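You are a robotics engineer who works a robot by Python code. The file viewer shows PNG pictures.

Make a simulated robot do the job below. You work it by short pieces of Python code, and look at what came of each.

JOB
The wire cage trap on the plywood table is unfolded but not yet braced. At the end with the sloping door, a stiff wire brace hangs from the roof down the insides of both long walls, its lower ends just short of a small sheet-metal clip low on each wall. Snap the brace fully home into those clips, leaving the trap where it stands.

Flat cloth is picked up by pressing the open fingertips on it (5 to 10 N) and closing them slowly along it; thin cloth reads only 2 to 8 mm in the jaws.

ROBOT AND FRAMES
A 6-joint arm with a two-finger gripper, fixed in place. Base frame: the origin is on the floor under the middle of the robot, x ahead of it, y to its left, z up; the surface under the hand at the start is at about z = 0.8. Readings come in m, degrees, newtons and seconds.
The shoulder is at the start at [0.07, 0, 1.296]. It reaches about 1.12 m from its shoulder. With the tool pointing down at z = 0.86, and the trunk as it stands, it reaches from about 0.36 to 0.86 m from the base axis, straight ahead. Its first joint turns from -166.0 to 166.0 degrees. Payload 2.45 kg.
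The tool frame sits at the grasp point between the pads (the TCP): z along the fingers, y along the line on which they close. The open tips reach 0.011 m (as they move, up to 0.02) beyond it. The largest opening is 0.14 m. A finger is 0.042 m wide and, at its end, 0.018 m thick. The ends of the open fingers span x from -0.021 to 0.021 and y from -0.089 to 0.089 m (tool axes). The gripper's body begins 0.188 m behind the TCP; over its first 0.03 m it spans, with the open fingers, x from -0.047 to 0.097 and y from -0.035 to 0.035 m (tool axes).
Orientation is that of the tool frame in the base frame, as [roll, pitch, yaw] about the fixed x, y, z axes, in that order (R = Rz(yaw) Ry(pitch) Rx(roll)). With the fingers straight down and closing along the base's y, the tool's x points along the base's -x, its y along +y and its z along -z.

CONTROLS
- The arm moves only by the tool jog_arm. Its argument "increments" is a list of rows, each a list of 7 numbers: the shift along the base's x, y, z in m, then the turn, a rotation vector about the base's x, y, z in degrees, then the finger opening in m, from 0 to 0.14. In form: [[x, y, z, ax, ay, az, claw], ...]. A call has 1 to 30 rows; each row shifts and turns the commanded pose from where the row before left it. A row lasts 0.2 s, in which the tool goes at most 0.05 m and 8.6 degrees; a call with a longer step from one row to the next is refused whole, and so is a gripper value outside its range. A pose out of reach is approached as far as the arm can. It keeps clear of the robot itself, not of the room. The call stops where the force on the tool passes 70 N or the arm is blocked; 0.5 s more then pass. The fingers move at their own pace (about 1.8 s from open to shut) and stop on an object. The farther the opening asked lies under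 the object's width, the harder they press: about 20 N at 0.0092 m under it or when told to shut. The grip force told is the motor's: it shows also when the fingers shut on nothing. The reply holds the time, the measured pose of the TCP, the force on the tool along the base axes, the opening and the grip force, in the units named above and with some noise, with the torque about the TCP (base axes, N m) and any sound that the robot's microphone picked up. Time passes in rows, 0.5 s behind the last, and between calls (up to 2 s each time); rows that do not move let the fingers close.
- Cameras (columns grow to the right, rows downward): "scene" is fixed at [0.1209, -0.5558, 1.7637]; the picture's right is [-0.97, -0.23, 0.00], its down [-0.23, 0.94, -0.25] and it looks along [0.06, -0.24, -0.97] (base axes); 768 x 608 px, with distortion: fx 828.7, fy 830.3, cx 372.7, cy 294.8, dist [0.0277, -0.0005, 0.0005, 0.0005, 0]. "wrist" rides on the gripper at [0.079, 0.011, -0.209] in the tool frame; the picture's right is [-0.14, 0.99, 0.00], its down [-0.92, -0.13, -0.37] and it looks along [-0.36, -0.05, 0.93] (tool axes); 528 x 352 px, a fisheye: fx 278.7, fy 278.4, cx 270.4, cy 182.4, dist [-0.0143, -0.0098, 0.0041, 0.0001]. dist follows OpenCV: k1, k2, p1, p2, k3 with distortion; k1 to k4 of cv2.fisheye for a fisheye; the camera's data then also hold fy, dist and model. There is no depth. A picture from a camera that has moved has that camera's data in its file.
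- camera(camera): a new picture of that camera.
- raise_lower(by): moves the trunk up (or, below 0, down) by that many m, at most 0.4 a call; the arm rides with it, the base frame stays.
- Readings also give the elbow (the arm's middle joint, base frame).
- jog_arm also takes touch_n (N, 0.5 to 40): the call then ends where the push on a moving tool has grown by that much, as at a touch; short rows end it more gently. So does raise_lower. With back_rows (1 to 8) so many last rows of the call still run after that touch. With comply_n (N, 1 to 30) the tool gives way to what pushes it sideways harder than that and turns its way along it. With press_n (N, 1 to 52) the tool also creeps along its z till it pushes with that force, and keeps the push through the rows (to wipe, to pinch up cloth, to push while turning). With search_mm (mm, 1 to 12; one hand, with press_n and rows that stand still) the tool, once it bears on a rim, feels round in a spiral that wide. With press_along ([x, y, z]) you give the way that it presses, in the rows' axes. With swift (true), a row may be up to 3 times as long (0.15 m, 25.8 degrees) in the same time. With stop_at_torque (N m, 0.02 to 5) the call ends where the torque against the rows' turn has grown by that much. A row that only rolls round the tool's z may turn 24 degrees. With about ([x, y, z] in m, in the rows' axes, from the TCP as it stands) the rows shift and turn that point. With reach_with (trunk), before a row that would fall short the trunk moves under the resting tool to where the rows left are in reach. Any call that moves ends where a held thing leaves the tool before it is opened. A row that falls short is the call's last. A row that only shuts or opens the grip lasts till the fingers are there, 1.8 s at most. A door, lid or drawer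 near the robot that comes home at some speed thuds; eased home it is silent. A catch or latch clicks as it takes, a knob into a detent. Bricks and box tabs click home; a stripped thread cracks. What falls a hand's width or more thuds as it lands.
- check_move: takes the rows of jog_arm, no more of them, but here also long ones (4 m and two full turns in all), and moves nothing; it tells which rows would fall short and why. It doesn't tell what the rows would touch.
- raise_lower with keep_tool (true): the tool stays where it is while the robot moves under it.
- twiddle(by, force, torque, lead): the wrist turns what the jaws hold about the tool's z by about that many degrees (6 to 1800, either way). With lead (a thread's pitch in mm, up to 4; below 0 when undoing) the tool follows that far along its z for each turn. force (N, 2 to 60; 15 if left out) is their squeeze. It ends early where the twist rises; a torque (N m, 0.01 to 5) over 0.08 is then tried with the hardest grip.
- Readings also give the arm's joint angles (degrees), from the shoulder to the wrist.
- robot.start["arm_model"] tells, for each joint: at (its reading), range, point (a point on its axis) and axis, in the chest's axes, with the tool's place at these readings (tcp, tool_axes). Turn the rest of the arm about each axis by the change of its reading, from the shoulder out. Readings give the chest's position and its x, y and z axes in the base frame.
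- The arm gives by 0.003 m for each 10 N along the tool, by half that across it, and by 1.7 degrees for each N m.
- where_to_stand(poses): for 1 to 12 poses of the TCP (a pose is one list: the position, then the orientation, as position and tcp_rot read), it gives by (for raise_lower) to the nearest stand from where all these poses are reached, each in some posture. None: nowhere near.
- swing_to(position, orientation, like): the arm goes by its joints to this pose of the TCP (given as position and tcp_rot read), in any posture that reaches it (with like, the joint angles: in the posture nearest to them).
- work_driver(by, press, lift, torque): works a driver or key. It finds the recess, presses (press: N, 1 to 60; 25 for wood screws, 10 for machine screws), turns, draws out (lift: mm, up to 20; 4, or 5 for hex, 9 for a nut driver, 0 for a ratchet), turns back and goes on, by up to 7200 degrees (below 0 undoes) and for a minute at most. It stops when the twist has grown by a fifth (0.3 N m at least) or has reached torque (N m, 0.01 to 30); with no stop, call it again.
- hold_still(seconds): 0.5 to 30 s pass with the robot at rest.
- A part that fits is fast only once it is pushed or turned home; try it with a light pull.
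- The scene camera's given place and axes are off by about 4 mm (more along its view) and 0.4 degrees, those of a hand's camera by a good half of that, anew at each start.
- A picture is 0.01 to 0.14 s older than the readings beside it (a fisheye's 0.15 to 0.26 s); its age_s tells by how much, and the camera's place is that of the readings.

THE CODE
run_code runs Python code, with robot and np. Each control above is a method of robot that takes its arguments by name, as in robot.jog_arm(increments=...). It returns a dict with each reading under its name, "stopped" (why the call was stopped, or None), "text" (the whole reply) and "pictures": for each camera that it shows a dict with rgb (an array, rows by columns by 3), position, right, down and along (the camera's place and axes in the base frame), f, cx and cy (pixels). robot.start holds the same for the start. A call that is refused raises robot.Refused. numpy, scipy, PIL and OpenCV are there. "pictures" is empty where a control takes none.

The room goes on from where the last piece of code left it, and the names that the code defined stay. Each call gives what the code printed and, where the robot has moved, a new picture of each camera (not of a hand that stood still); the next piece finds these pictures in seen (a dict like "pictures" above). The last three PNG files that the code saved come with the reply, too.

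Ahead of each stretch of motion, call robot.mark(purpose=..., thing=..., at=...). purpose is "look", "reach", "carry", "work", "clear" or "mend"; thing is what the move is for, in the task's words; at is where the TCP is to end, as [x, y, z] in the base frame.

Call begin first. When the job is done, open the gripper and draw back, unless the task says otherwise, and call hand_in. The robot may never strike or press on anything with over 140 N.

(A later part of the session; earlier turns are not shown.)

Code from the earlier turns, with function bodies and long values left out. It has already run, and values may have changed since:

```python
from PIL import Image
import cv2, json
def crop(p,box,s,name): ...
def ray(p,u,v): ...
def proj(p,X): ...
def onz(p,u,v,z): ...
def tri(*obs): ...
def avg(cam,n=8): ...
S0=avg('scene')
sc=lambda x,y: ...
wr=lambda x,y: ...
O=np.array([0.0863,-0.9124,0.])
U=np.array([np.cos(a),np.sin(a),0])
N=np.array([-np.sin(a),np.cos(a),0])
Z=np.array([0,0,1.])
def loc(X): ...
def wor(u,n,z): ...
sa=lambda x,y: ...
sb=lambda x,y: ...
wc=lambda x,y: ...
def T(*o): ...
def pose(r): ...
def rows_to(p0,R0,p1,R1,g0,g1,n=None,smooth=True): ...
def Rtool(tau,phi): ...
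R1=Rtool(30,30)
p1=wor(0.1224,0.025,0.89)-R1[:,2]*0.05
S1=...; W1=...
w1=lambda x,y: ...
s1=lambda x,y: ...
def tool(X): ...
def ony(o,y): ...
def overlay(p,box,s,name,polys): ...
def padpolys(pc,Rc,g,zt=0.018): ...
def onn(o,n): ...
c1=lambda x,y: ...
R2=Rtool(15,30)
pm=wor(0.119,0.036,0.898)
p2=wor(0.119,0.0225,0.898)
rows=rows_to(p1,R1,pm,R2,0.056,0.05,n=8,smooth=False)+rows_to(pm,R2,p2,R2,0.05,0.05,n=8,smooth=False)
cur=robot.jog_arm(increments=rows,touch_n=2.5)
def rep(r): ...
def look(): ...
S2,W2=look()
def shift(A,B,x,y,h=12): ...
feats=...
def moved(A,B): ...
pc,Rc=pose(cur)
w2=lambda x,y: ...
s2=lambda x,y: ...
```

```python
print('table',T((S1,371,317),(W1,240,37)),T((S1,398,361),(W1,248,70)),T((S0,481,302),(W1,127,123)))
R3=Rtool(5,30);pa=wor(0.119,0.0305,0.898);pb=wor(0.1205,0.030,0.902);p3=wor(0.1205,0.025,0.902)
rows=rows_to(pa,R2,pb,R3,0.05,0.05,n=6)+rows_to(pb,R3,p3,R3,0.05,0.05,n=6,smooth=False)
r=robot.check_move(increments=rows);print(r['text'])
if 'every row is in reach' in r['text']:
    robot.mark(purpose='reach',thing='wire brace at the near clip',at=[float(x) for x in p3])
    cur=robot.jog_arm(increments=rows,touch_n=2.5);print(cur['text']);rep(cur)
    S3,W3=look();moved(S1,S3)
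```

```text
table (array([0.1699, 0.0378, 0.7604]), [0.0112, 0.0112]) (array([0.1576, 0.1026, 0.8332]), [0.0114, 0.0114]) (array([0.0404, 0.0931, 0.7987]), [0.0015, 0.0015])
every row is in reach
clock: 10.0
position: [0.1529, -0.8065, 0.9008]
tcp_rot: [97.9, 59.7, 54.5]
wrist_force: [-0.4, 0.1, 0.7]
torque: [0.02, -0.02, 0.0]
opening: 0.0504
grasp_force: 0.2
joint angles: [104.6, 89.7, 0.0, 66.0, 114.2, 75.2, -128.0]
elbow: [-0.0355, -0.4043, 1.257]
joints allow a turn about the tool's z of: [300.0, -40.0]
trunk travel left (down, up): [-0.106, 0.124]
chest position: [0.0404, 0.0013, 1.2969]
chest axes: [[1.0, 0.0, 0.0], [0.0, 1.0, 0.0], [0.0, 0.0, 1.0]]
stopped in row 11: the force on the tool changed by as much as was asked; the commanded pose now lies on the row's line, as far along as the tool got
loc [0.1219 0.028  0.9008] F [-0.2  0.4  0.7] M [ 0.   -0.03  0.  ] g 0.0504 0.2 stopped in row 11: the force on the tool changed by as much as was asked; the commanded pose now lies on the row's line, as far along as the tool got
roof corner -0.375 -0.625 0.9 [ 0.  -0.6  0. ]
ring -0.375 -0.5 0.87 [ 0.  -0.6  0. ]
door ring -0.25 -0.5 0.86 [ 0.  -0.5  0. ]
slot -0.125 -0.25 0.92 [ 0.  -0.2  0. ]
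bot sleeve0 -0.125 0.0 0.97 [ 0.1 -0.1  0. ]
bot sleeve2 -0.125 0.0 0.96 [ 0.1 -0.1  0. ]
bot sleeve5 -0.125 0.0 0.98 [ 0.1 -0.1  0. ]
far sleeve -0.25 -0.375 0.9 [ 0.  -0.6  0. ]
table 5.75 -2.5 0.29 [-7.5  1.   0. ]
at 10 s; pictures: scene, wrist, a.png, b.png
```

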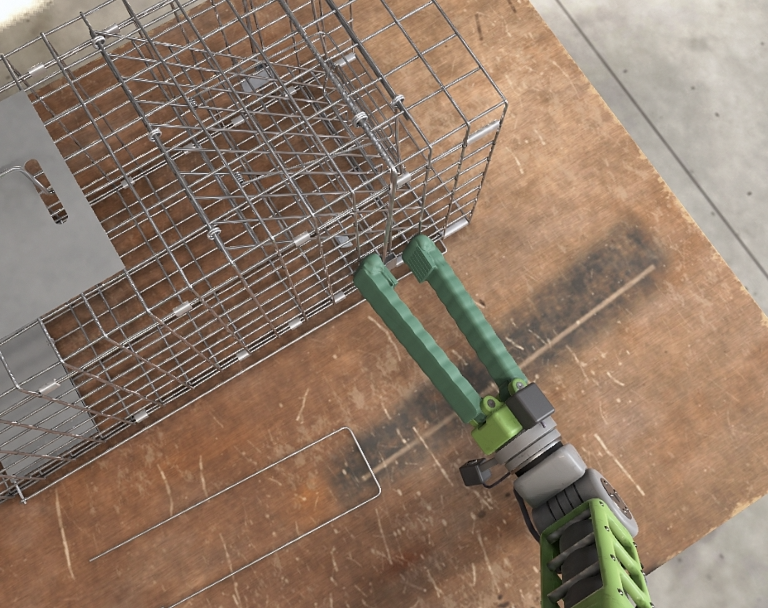

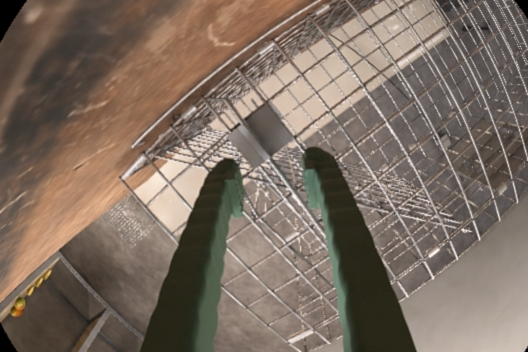

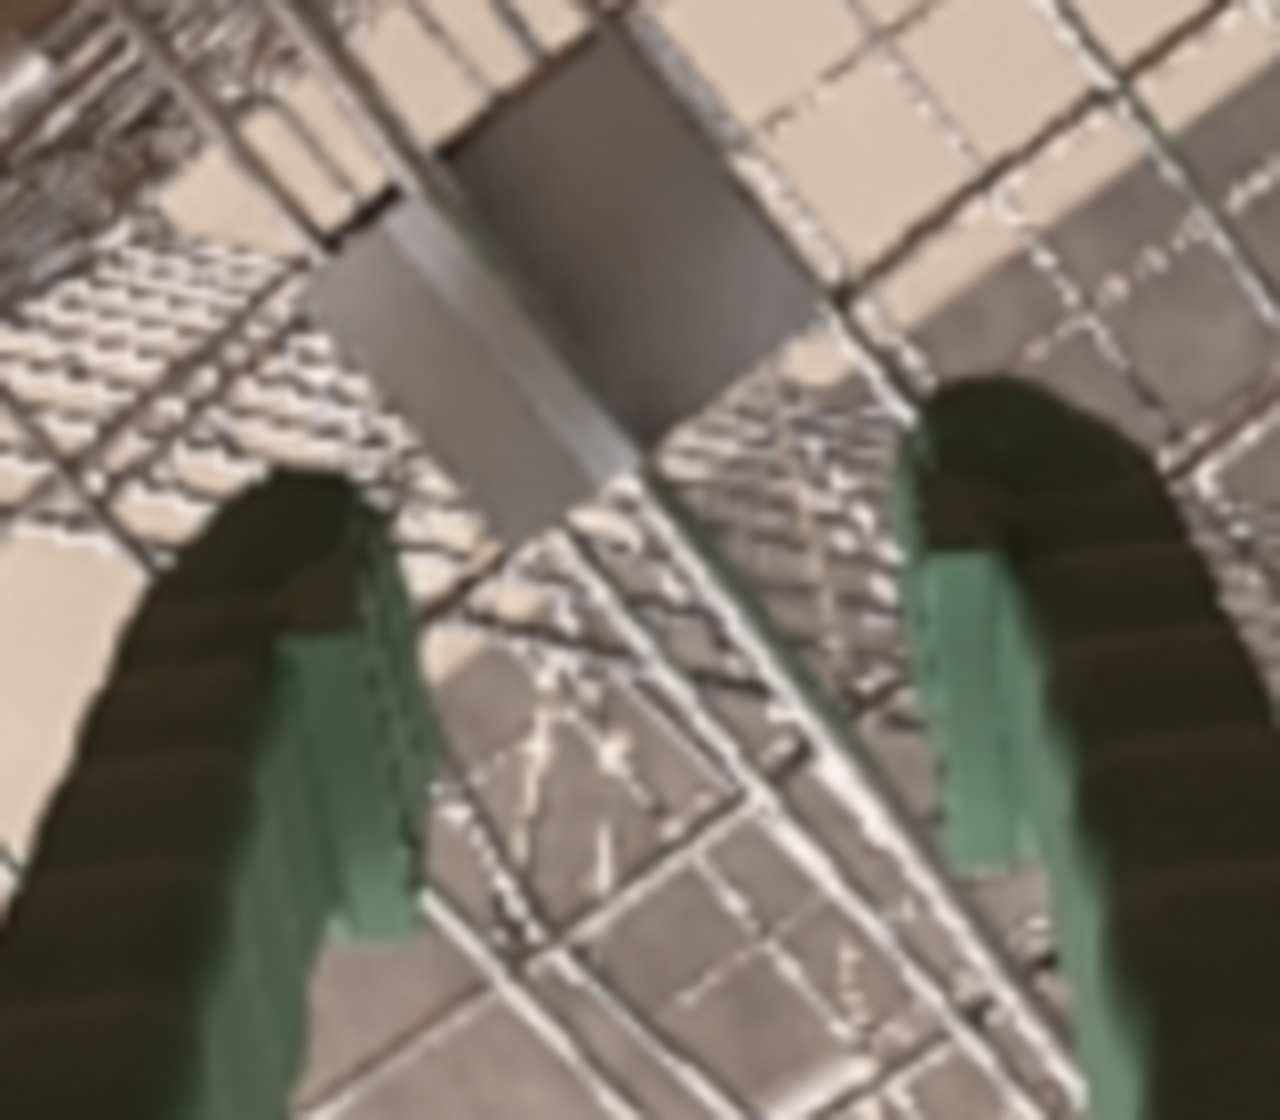

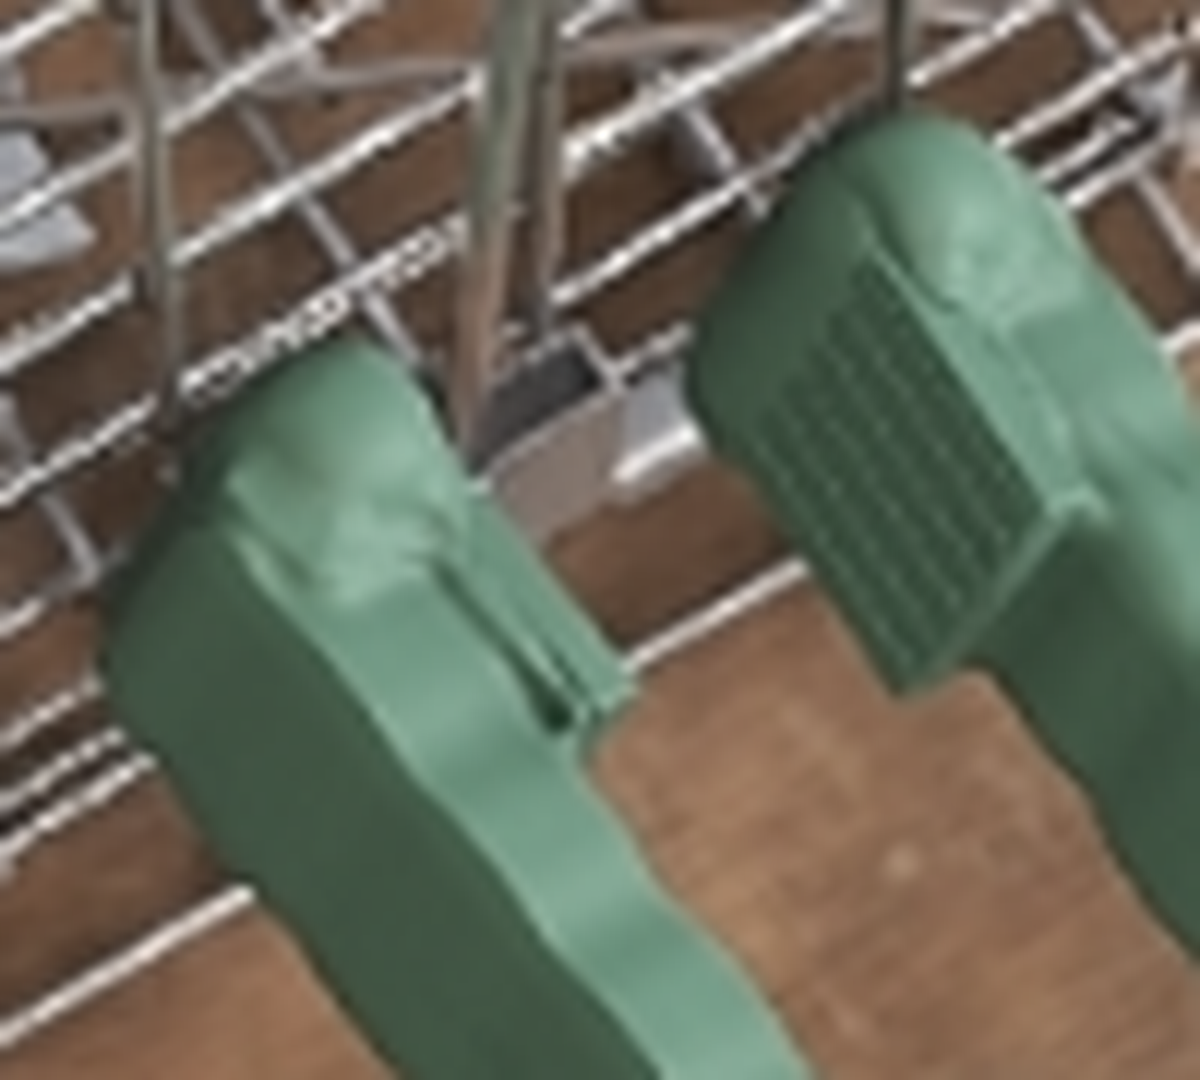

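```python
def row(du,dn,dz,g): return [*map(float,du*U+dn*N+dz*Z),0,0,0,float(g)]
robot.mark(purpose='work',thing='wire brace, squeezed into its clips',at=[float(x) for x in wor(0.117,0.027,0.901)])
cur=robot.jog_arm(increments=[row(0,0,0,.046),row(0,0,0,.042),row(0,-.0003,0,.038),row(0,-.0003,0,.034)]+[row(0,0,0,.034)]*4);print(cur['text']);rep(cur)
S4,W4=look();moved(S1,S4)
```

```text
clock: 11.9
position: [0.1517, -0.8079, 0.9013]
tcp_rot: [97.9, 59.7, 54.5]
wrist_force: [-0.5, 0.9, 0.2]
mean force: [-0.42, 0.58, -0.05]
torque: [-0.03, 0.03, 0.02]
opening: 0.0336
grasp_force: 0.2
joint angles: [104.5, 89.8, 0.0, 65.8, 114.2, 75.1, -127.8]
elbow: [-0.0327, -0.403, 1.2598]
joints allow a turn about the tool's z of: [300.0, -40.0]
trunk travel left (down, up): [-0.106, 0.124]
chest position: [0.0404, 0.0013, 1.2969]
chest axes: [[1.0, 0.0, 0.0], [0.0, 1.0, 0.0], [0.0, 0.0, 1.0]]
loc [0.1201 0.0279 0.9013] F [0.3 1.  0.2] M [-0.    0.04  0.02] g 0.0336 0.2 None
roof corner -0.375 -0.625 0.9 [ 0.  -0.6  0. ]
ring -0.375 -0.625 0.87 [ 0.  -0.7  0. ]
door ring -0.25 -0.5 0.86 [ 0.  -0.5  0. ]
slot -0.125 -0.25 0.92 [ 0.  -0.2  0. ]
bot sleeve0 -0.125 0.0 0.97 [ 0.1 -0.1  0. ]
bot sleeve2 -0.125 0.0 0.97 [ 0.1 -0.1  0. ]
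bot sleeve5 -0.125 0.0 0.98 [ 0.1 -0.1  0. ]
far sleeve -0.25 -0.375 0.9 [ 0.  -0.6  0. ]
table 2.875 -4.75 0.43 [-6.1 -3.1  0. ]
at 12 s; pictures: scene, wrist, a.png, b.png
```

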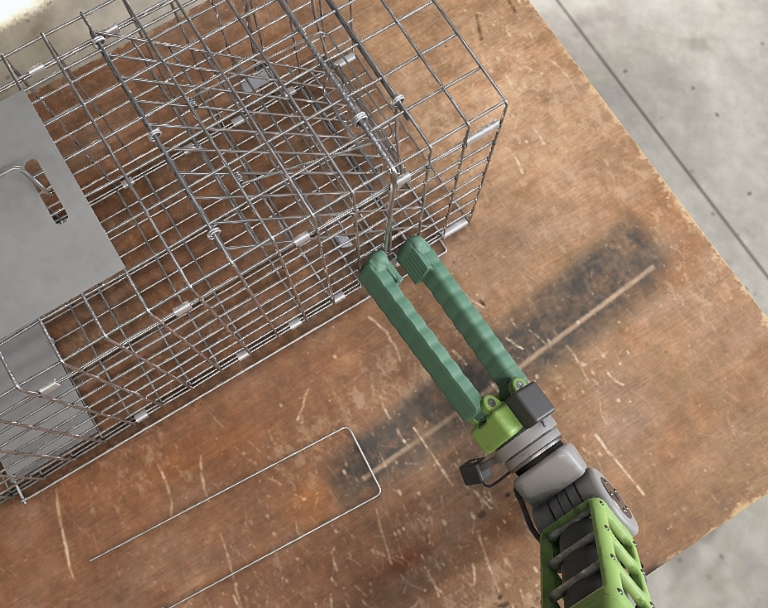

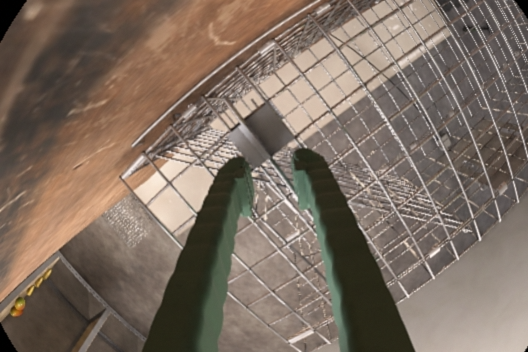

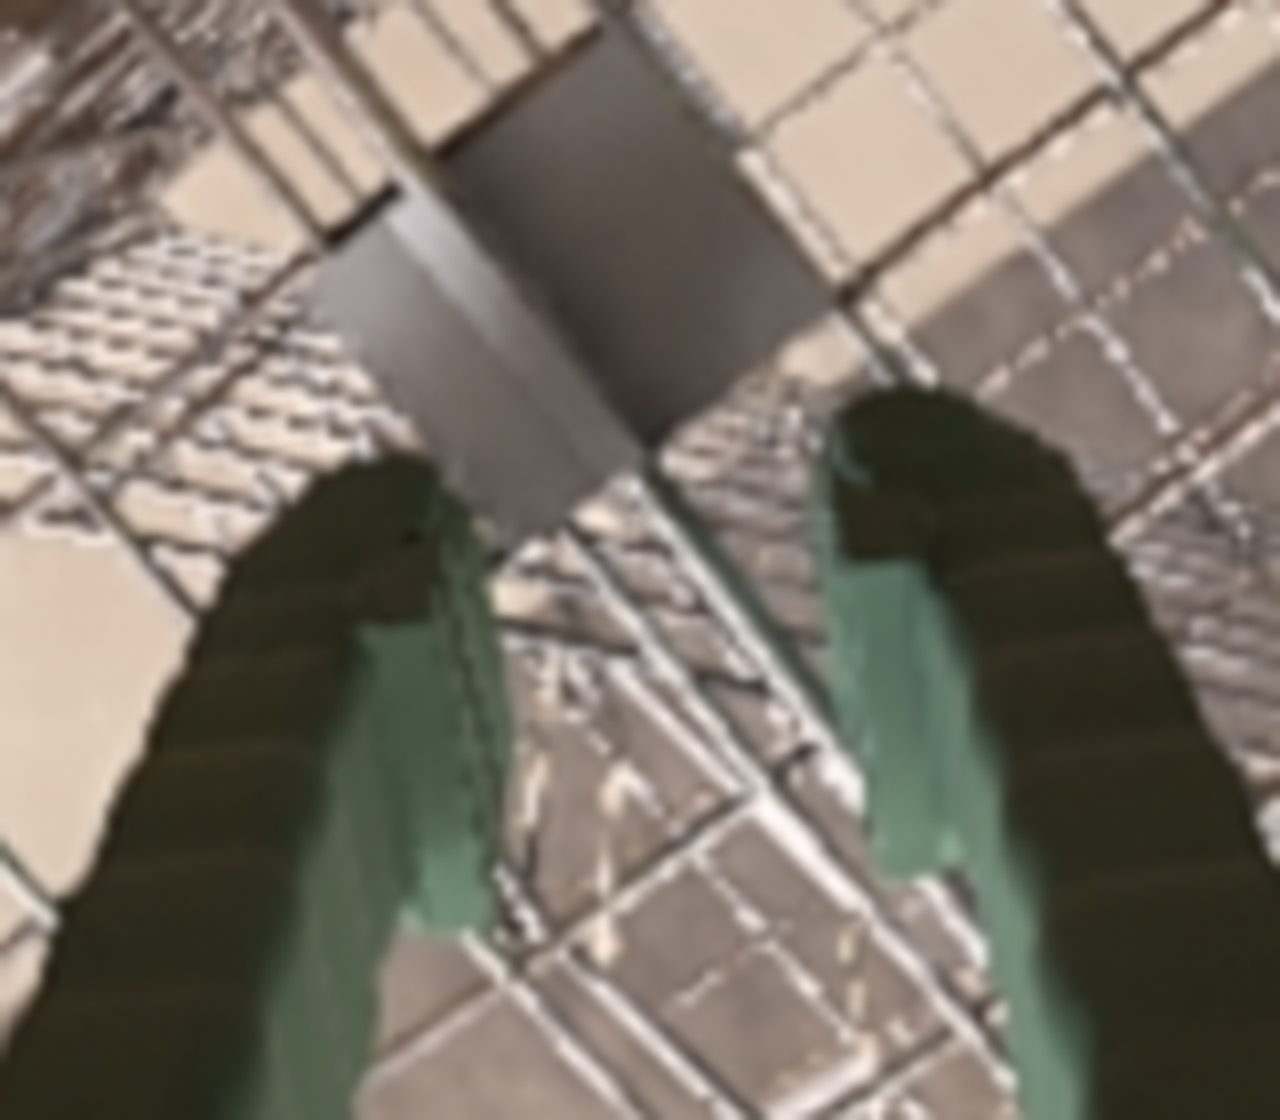

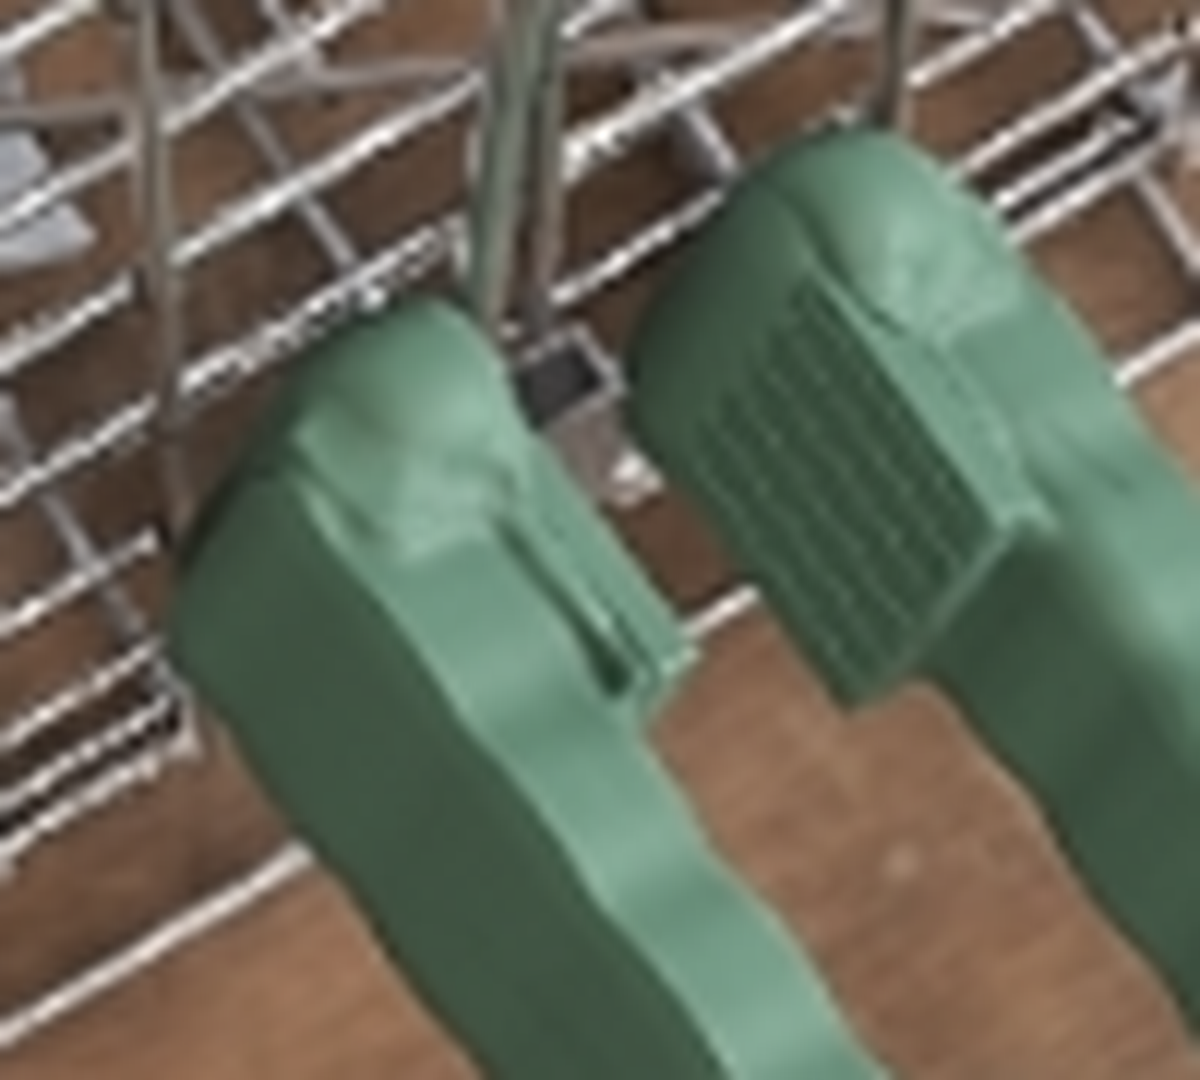

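```python
def mf(r):
    F=np.array(r.get('mean force',r['wrist_force']));return np.array([F@U,F@N,F[2]]).round(1)
cur=robot.jog_arm(increments=[row(0,-.0005,0,.030),row(0,-.0002,0,.026)]+[row(0,0,0,.026)]*4);print(cur['text']);rep(cur);print(mf(cur))
S5,W5=look();moved(S1,S5)
```

```text
clock: 13.9
position: [0.1512, -0.809, 0.9024]
tcp_rot: [99.1, 60.1, 55.1]
wrist_force: [-4.4, -1.2, -0.2]
mean force: [-4.37, -0.81, 0.09]
torque: [-0.18, 0.2, 0.0]
opening: 0.0298
grasp_force: 6.3
joint angles: [104.5, 89.5, 0.0, 66.1, 114.2, 74.6, -128.2]
elbow: [-0.0351, -0.404, 1.2606]
joints allow a turn about the tool's z of: [300.0, -40.0]
trunk travel left (down, up): [-0.106, 0.124]
chest position: [0.0401, 0.0012, 1.2969]
chest axes: [[1.0, 0.0, 0.0002], [0.0, 1.0, 0.0001], [-0.0002, -0.0001, 1.0]]
loc [0.119  0.0274 0.9024] F [-4.   2.3 -0.2] M [0.01 0.27 0.  ] g 0.0298 6.3 None
[-3.7  2.5  0.1]
roof corner -0.375 -0.625 0.94 [ 0.  -0.6  0. ]
ring -0.375 -0.5 0.88 [ 0.  -0.6  0. ]
door ring -0.25 -0.5 0.87 [ 0.  -0.5  0. ]
slot -0.125 -0.25 0.94 [ 0.  -0.2  0. ]
bot sleeve0 -0.125 0.0 0.97 [ 0.1 -0.1  0. ]
bot sleeve2 -0.125 0.0 0.97 [ 0.1 -0.1  0. ]
bot sleeve5 -0.125 0.0 0.98 [ 0.1 -0.1  0. ]
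far sleeve -0.25 -0.375 0.9 [ 0.  -0.6  0. ]
table 3.25 -4.5 0.41 [-6.3 -2.6  0. ]
at 14 s; pictures: scene, wrist, a.png, b.png
```

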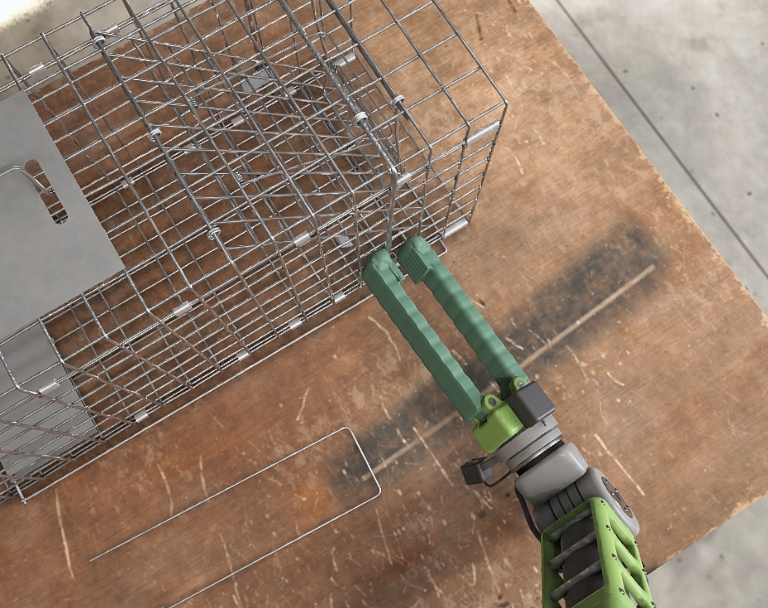

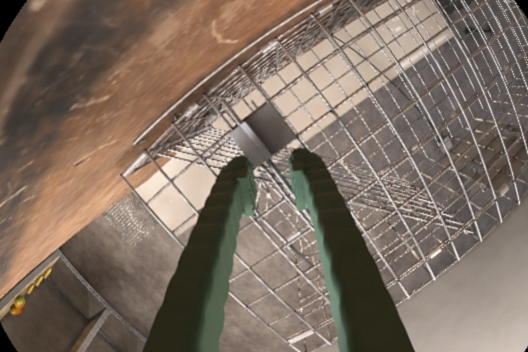

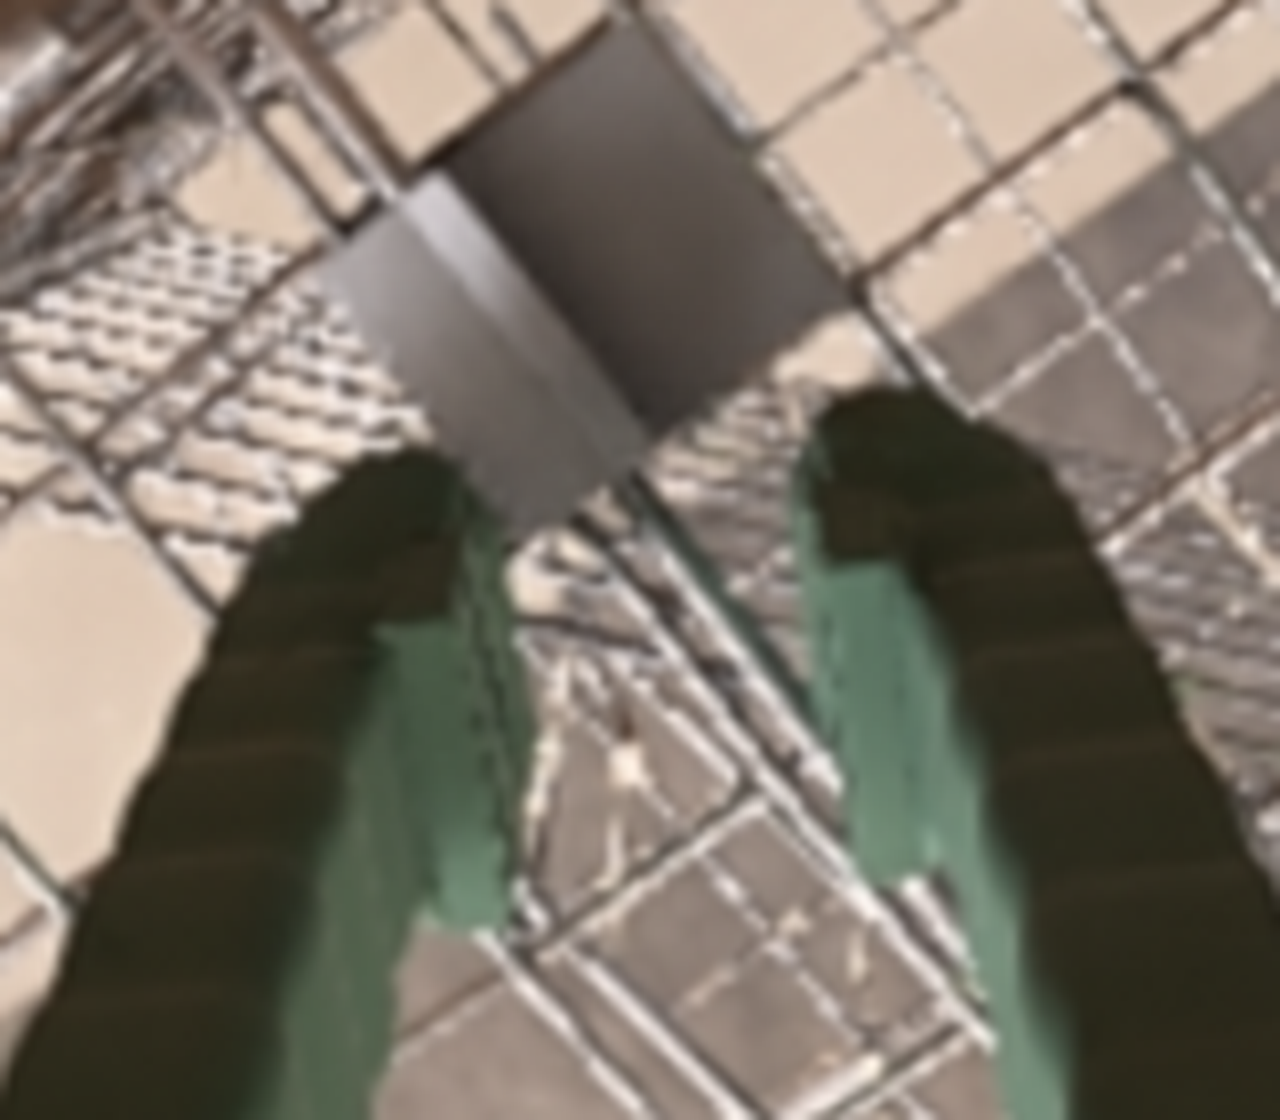

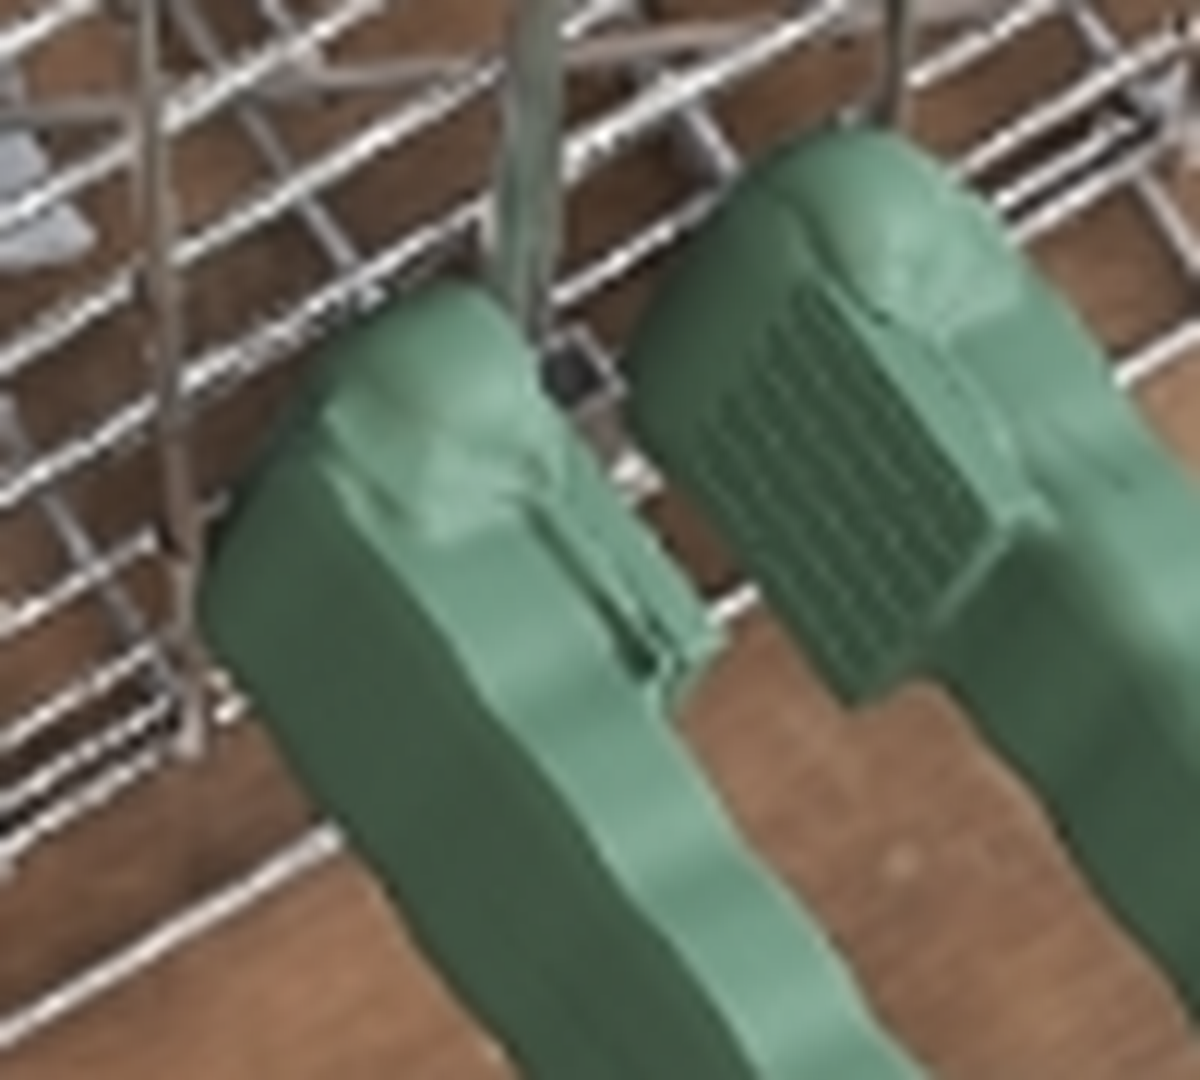

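```python
cur=robot.jog_arm(increments=[row(-.0008,0,0,.022),row(-.0006,0,0,.018),row(-.0006,0,-.0003,.018),row(-.0004,0,-.0003,.018)]+[row(0,0,0,.018)]*3);print(cur['text']);rep(cur);print(mf(cur))
S6,W6=look();moved(S1,S6)
```

```text
clock: 15.5
position: [0.1489, -0.8097, 0.9017]
tcp_rot: [98.9, 59.8, 54.6]
wrist_force: [-1.2, -0.1, -0.8]
torque: [0.02, 0.02, -0.01]
opening: 0.0232
grasp_force: 0.6
joint angles: [104.6, 89.4, 0.0, 66.2, 114.6, 74.5, -128.0]
elbow: [-0.0337, -0.4033, 1.2633]
joints allow a turn about the tool's z of: [300.0, -40.0]
trunk travel left (down, up): [-0.106, 0.124]
chest position: [0.0402, 0.0012, 1.2969]
chest axes: [[1.0, 0.0, 0.0001], [0.0, 1.0, 0.0001], [-0.0001, -0.0001, 1.0]]
stopped in row 1: the held thing left the tool; the commanded pose is now the measured one
loc [0.1168 0.0286 0.9017] F [-0.9  0.8 -0.8] M [ 0.03  0.   -0.01] g 0.0232 0.6 stopped in row 1: the held thing left the tool; the commanded pose is now the measured one
[-0.9  0.8 -0.8]
roof corner -0.375 -0.375 0.93 [ 0.1 -0.4  0. ]
ring -0.25 -0.375 0.88 [ 0.  -0.4  0. ]
door ring -0.375 -0.375 0.86 [ 0.2 -0.4  0. ]
slot -0.25 -0.25 0.95 [ 0.  -0.3  0. ]
bot sleeve0 -0.125 0.0 0.97 [ 0.1 -0.1  0. ]
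bot sleeve2 -0.125 0.0 0.97 [ 0.1 -0.1  0. ]
bot sleeve5 -0.125 0.0 0.98 [ 0.1 -0.1  0. ]
far sleeve -0.375 -0.25 0.91 [ 0.2 -0.5  0. ]
table 3.375 -4.5 0.38 [-6.4 -2.6  0. ]
at 15 s; pictures: scene, wrist, a.png, b.png
```

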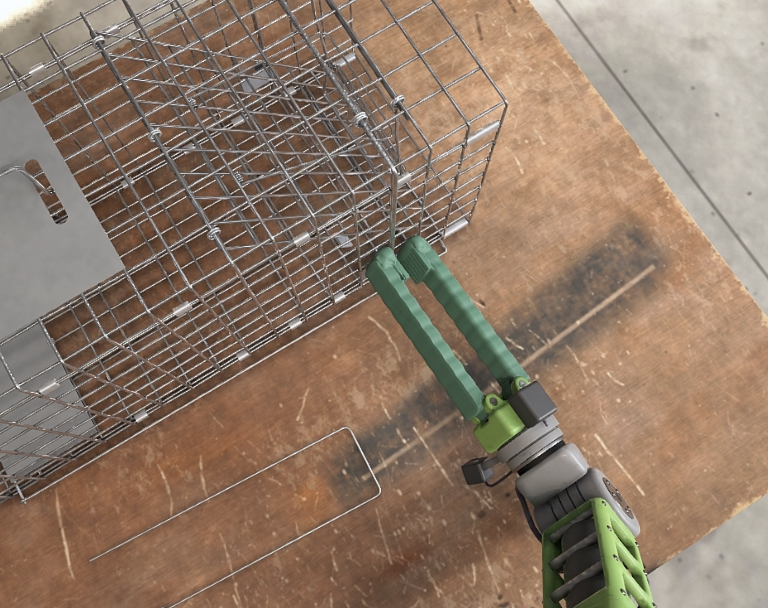

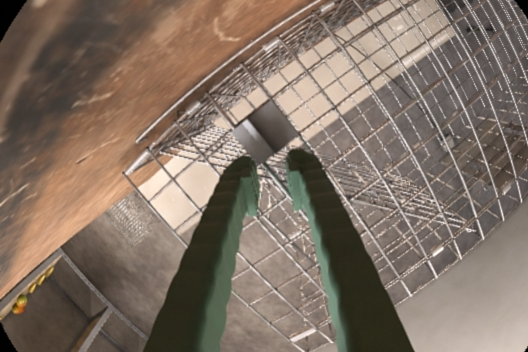

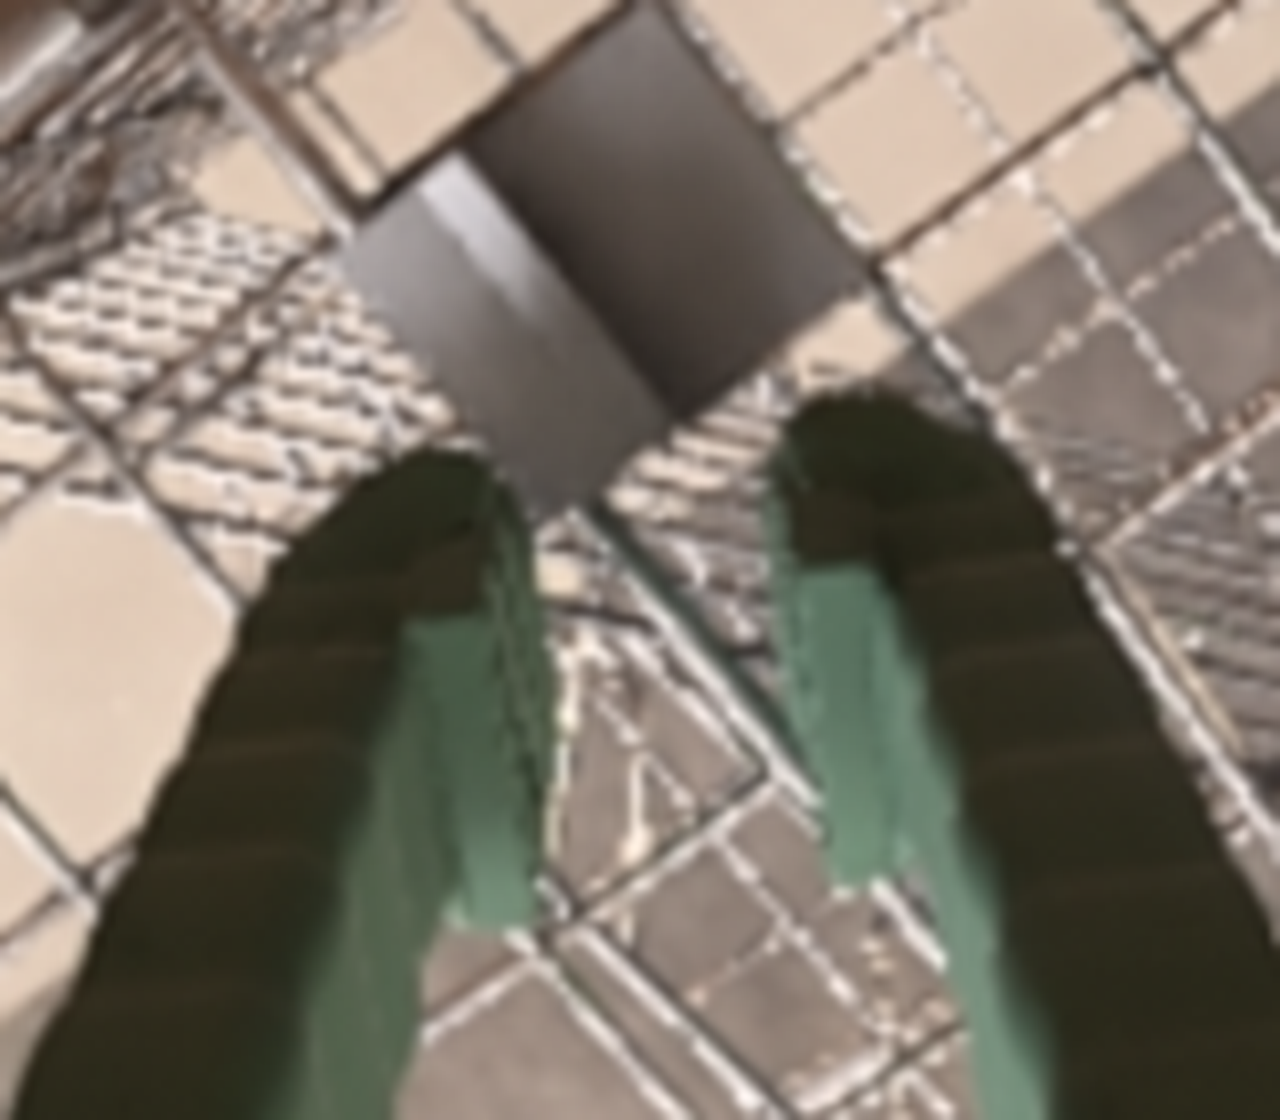

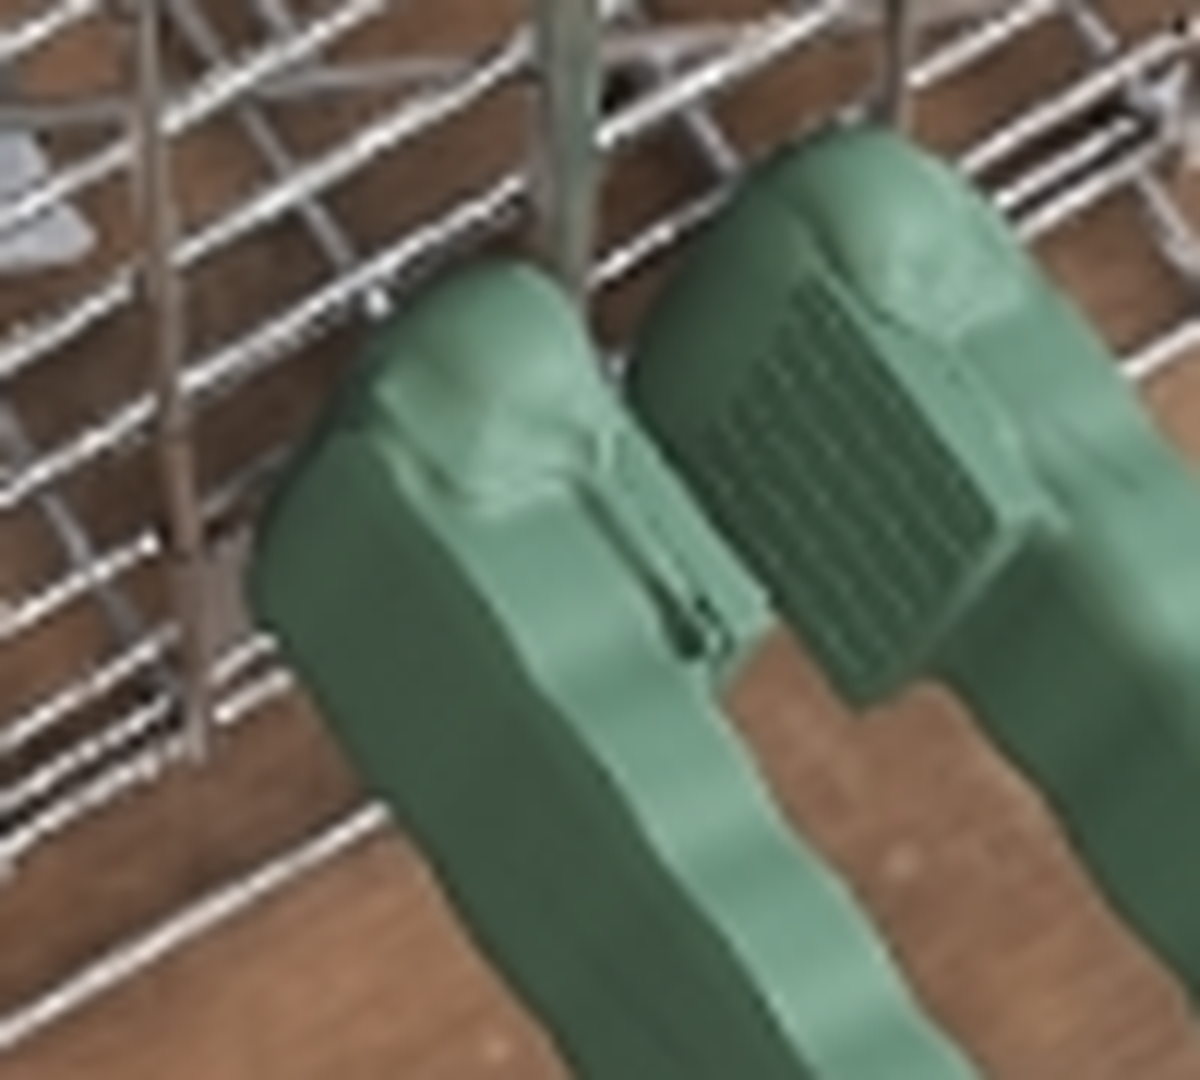

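```python
def side(ps,box,s,name):
    ims=[Image.fromarray(p['rgb']).crop(box) for p in ps];ims=[np.array(i.resize((i.width*s,i.height*s),Image.LANCZOS)) for i in ims]
    Image.fromarray(np.hstack(ims)).save(name)
side([S4,S5,S6],(230,0,285,105),10,'a.png')
side([W4,W6],(195,80,285,180),9,'b.png')
```

```text
at 15 s; pictures: a.png, b.png
```

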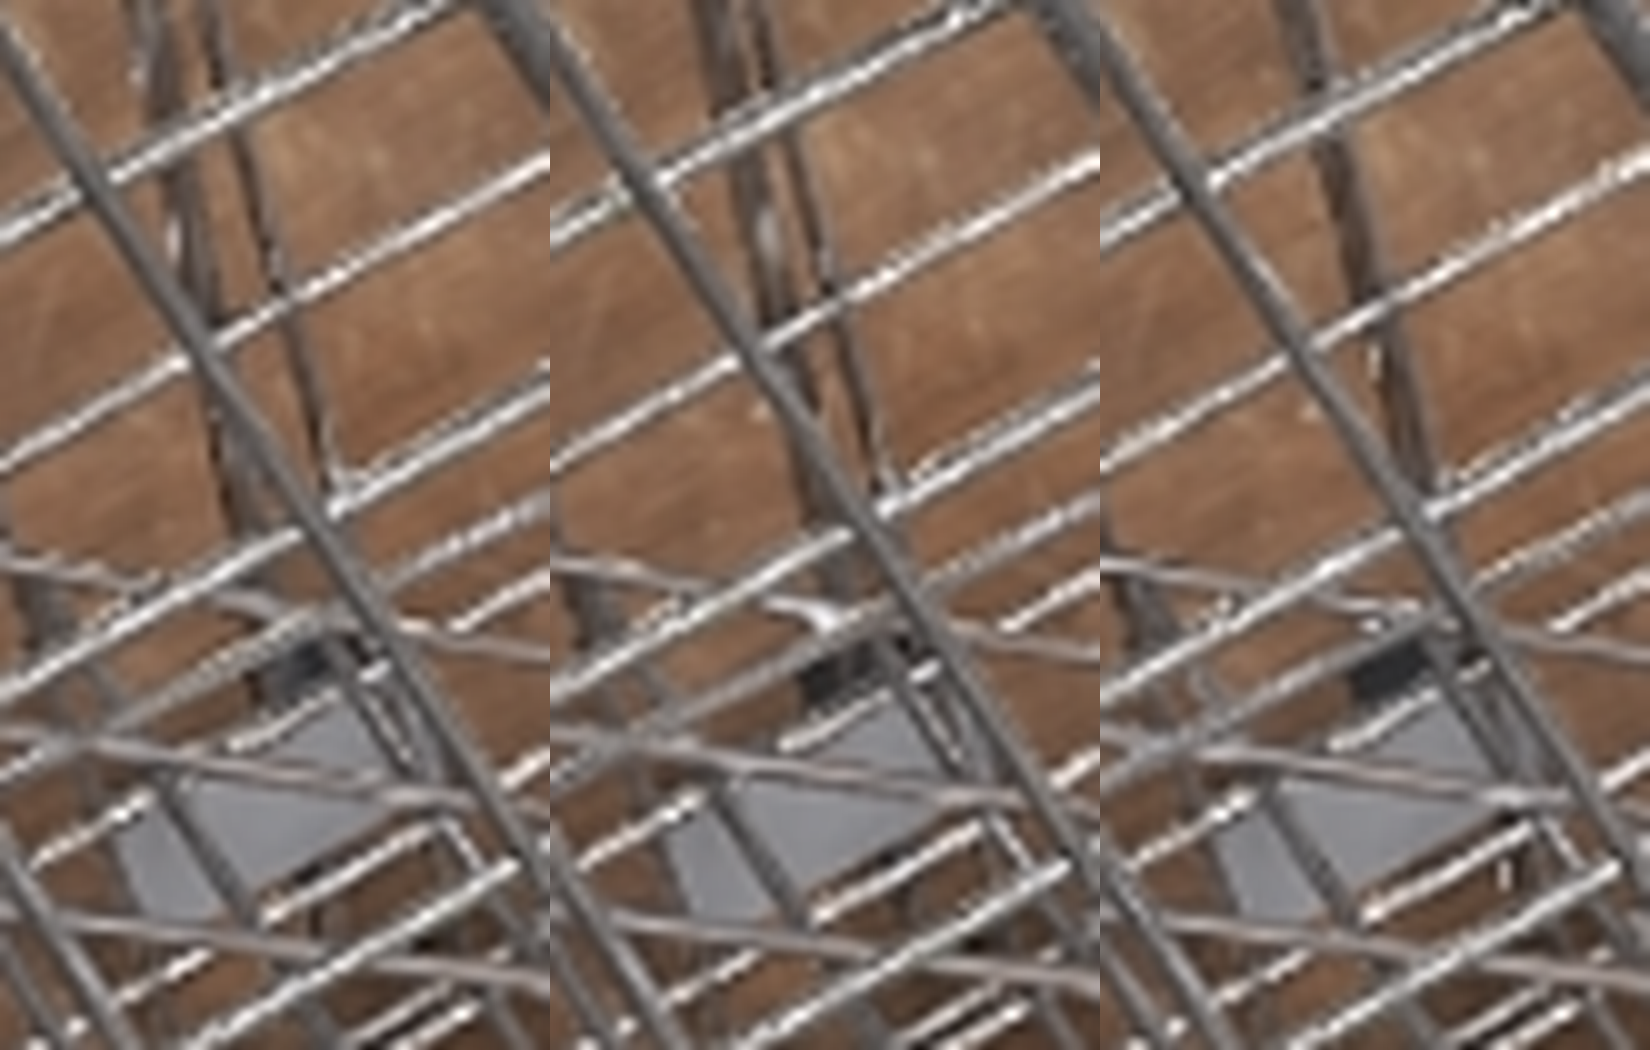

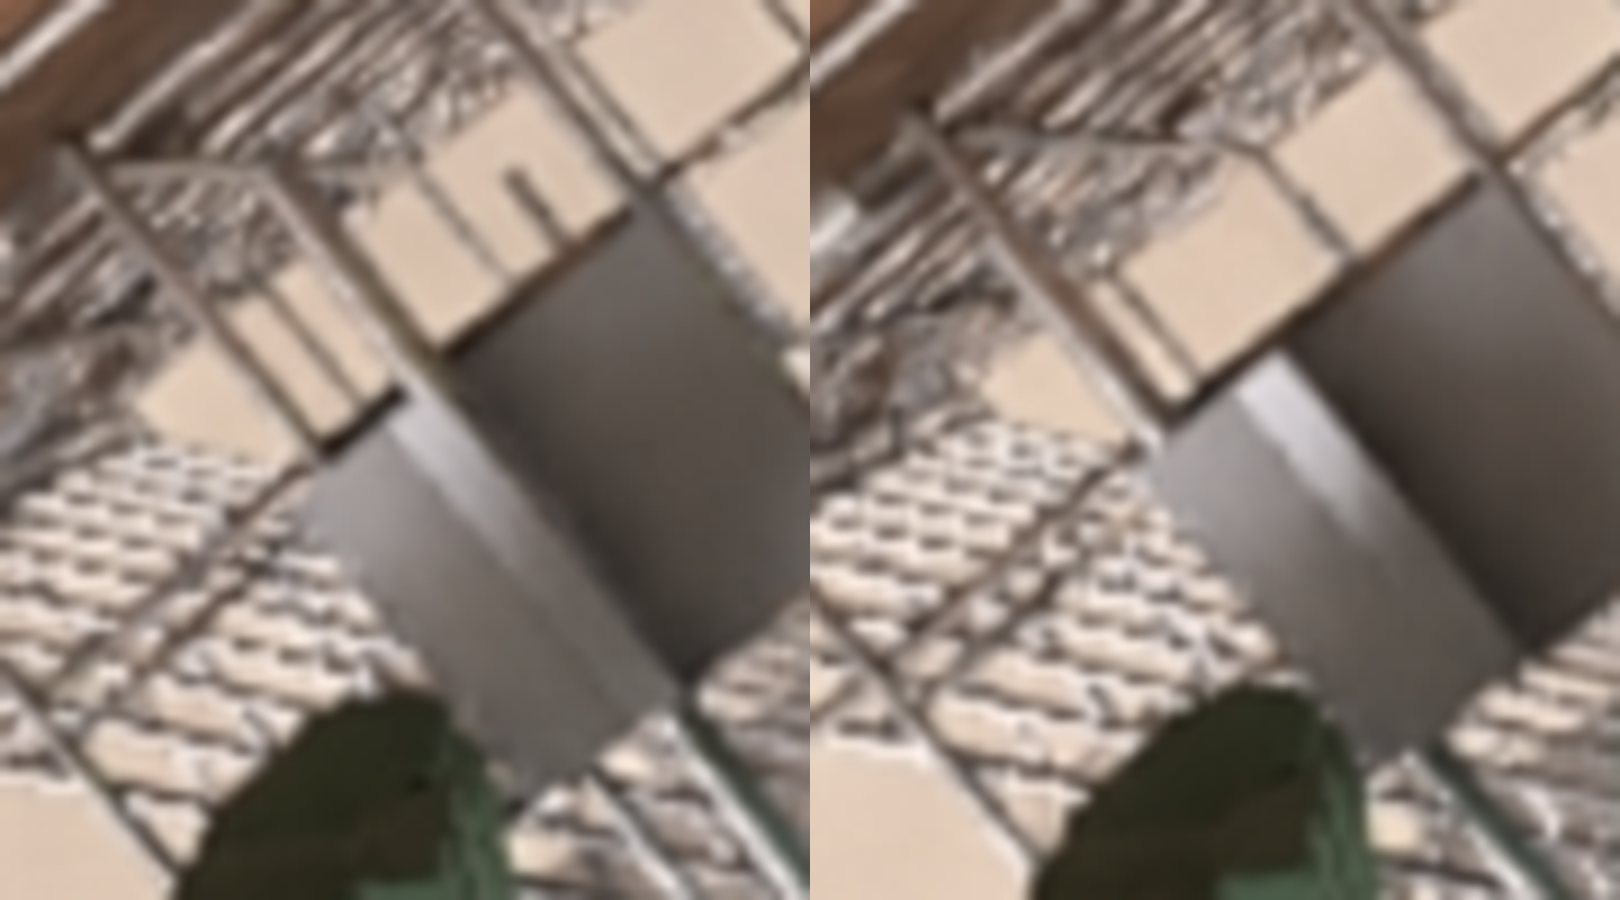

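```python
robot.mark(purpose='work',thing='wire brace, pressed fully home',at=[float(x) for x in wor(0.116,0.028,0.902)])
cur=robot.jog_arm(increments=[row(-.0004,-.0004,0,.0195),row(-.0004,-.0002,0,.016)]+[row(0,0,0,.016)]*4);print(cur['text']);rep(cur);print(mf(cur))
S7,W7=look();moved(S1,S7)
side([S6,S7],(230,0,285,105),10,'b.png')
side([W6,W7],(195,80,285,180),9,'c.png')
```

```text
clock: 17.1
position: [0.1484, -0.8099, 0.9021]
tcp_rot: [99.3, 60.6, 54.8]
wrist_force: [-3.5, -0.3, 0.1]
mean force: [-3.94, 0.49, 0.28]
torque: [-0.26, 0.23, -0.01]
opening: 0.0204
grasp_force: 8.0
joint angles: [104.6, 89.3, 0.0, 66.5, 114.8, 74.4, -129.0]
elbow: [-0.0337, -0.4033, 1.2633]
joints allow a turn about the tool's z of: [300.0, -40.0]
trunk travel left (down, up): [-0.106, 0.124]
chest position: [0.0402, 0.0013, 1.2969]
chest axes: [[1.0, 0.0, 0.0002], [0.0, 1.0, 0.0], [-0.0002, 0.0, 1.0]]
loc [0.1163 0.0288 0.9021] F [-2.7  2.3  0.1] M [-0.02  0.35 -0.01] g 0.0204 8.0 None
[-2.4  3.1  0.3]
roof corner -0.375 -0.5 0.93 [ 0.  -0.5  0. ]
ring -0.25 -0.5 0.9 [-0.1 -0.5  0. ]
door ring -0.25 -0.375 0.86 [ 0.1 -0.4  0. ]
slot -0.125 -0.25 0.95 [ 0.  -0.2  0. ]
bot sleeve0 -0.125 0.0 0.97 [ 0.1 -0.1  0. ]
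bot sleeve2 -0.125 0.0 0.97 [ 0.1 -0.1  0. ]
bot sleeve5 -0.125 0.0 0.98 [ 0.1 -0.1  0. ]
far sleeve -0.25 -0.375 0.91 [ 0.  -0.6  0. ]
table 3.5 -4.375 0.4 [-6.5 -2.3  0. ]
at 17 s; pictures: scene, wrist, a.png, b.png, c.png
```

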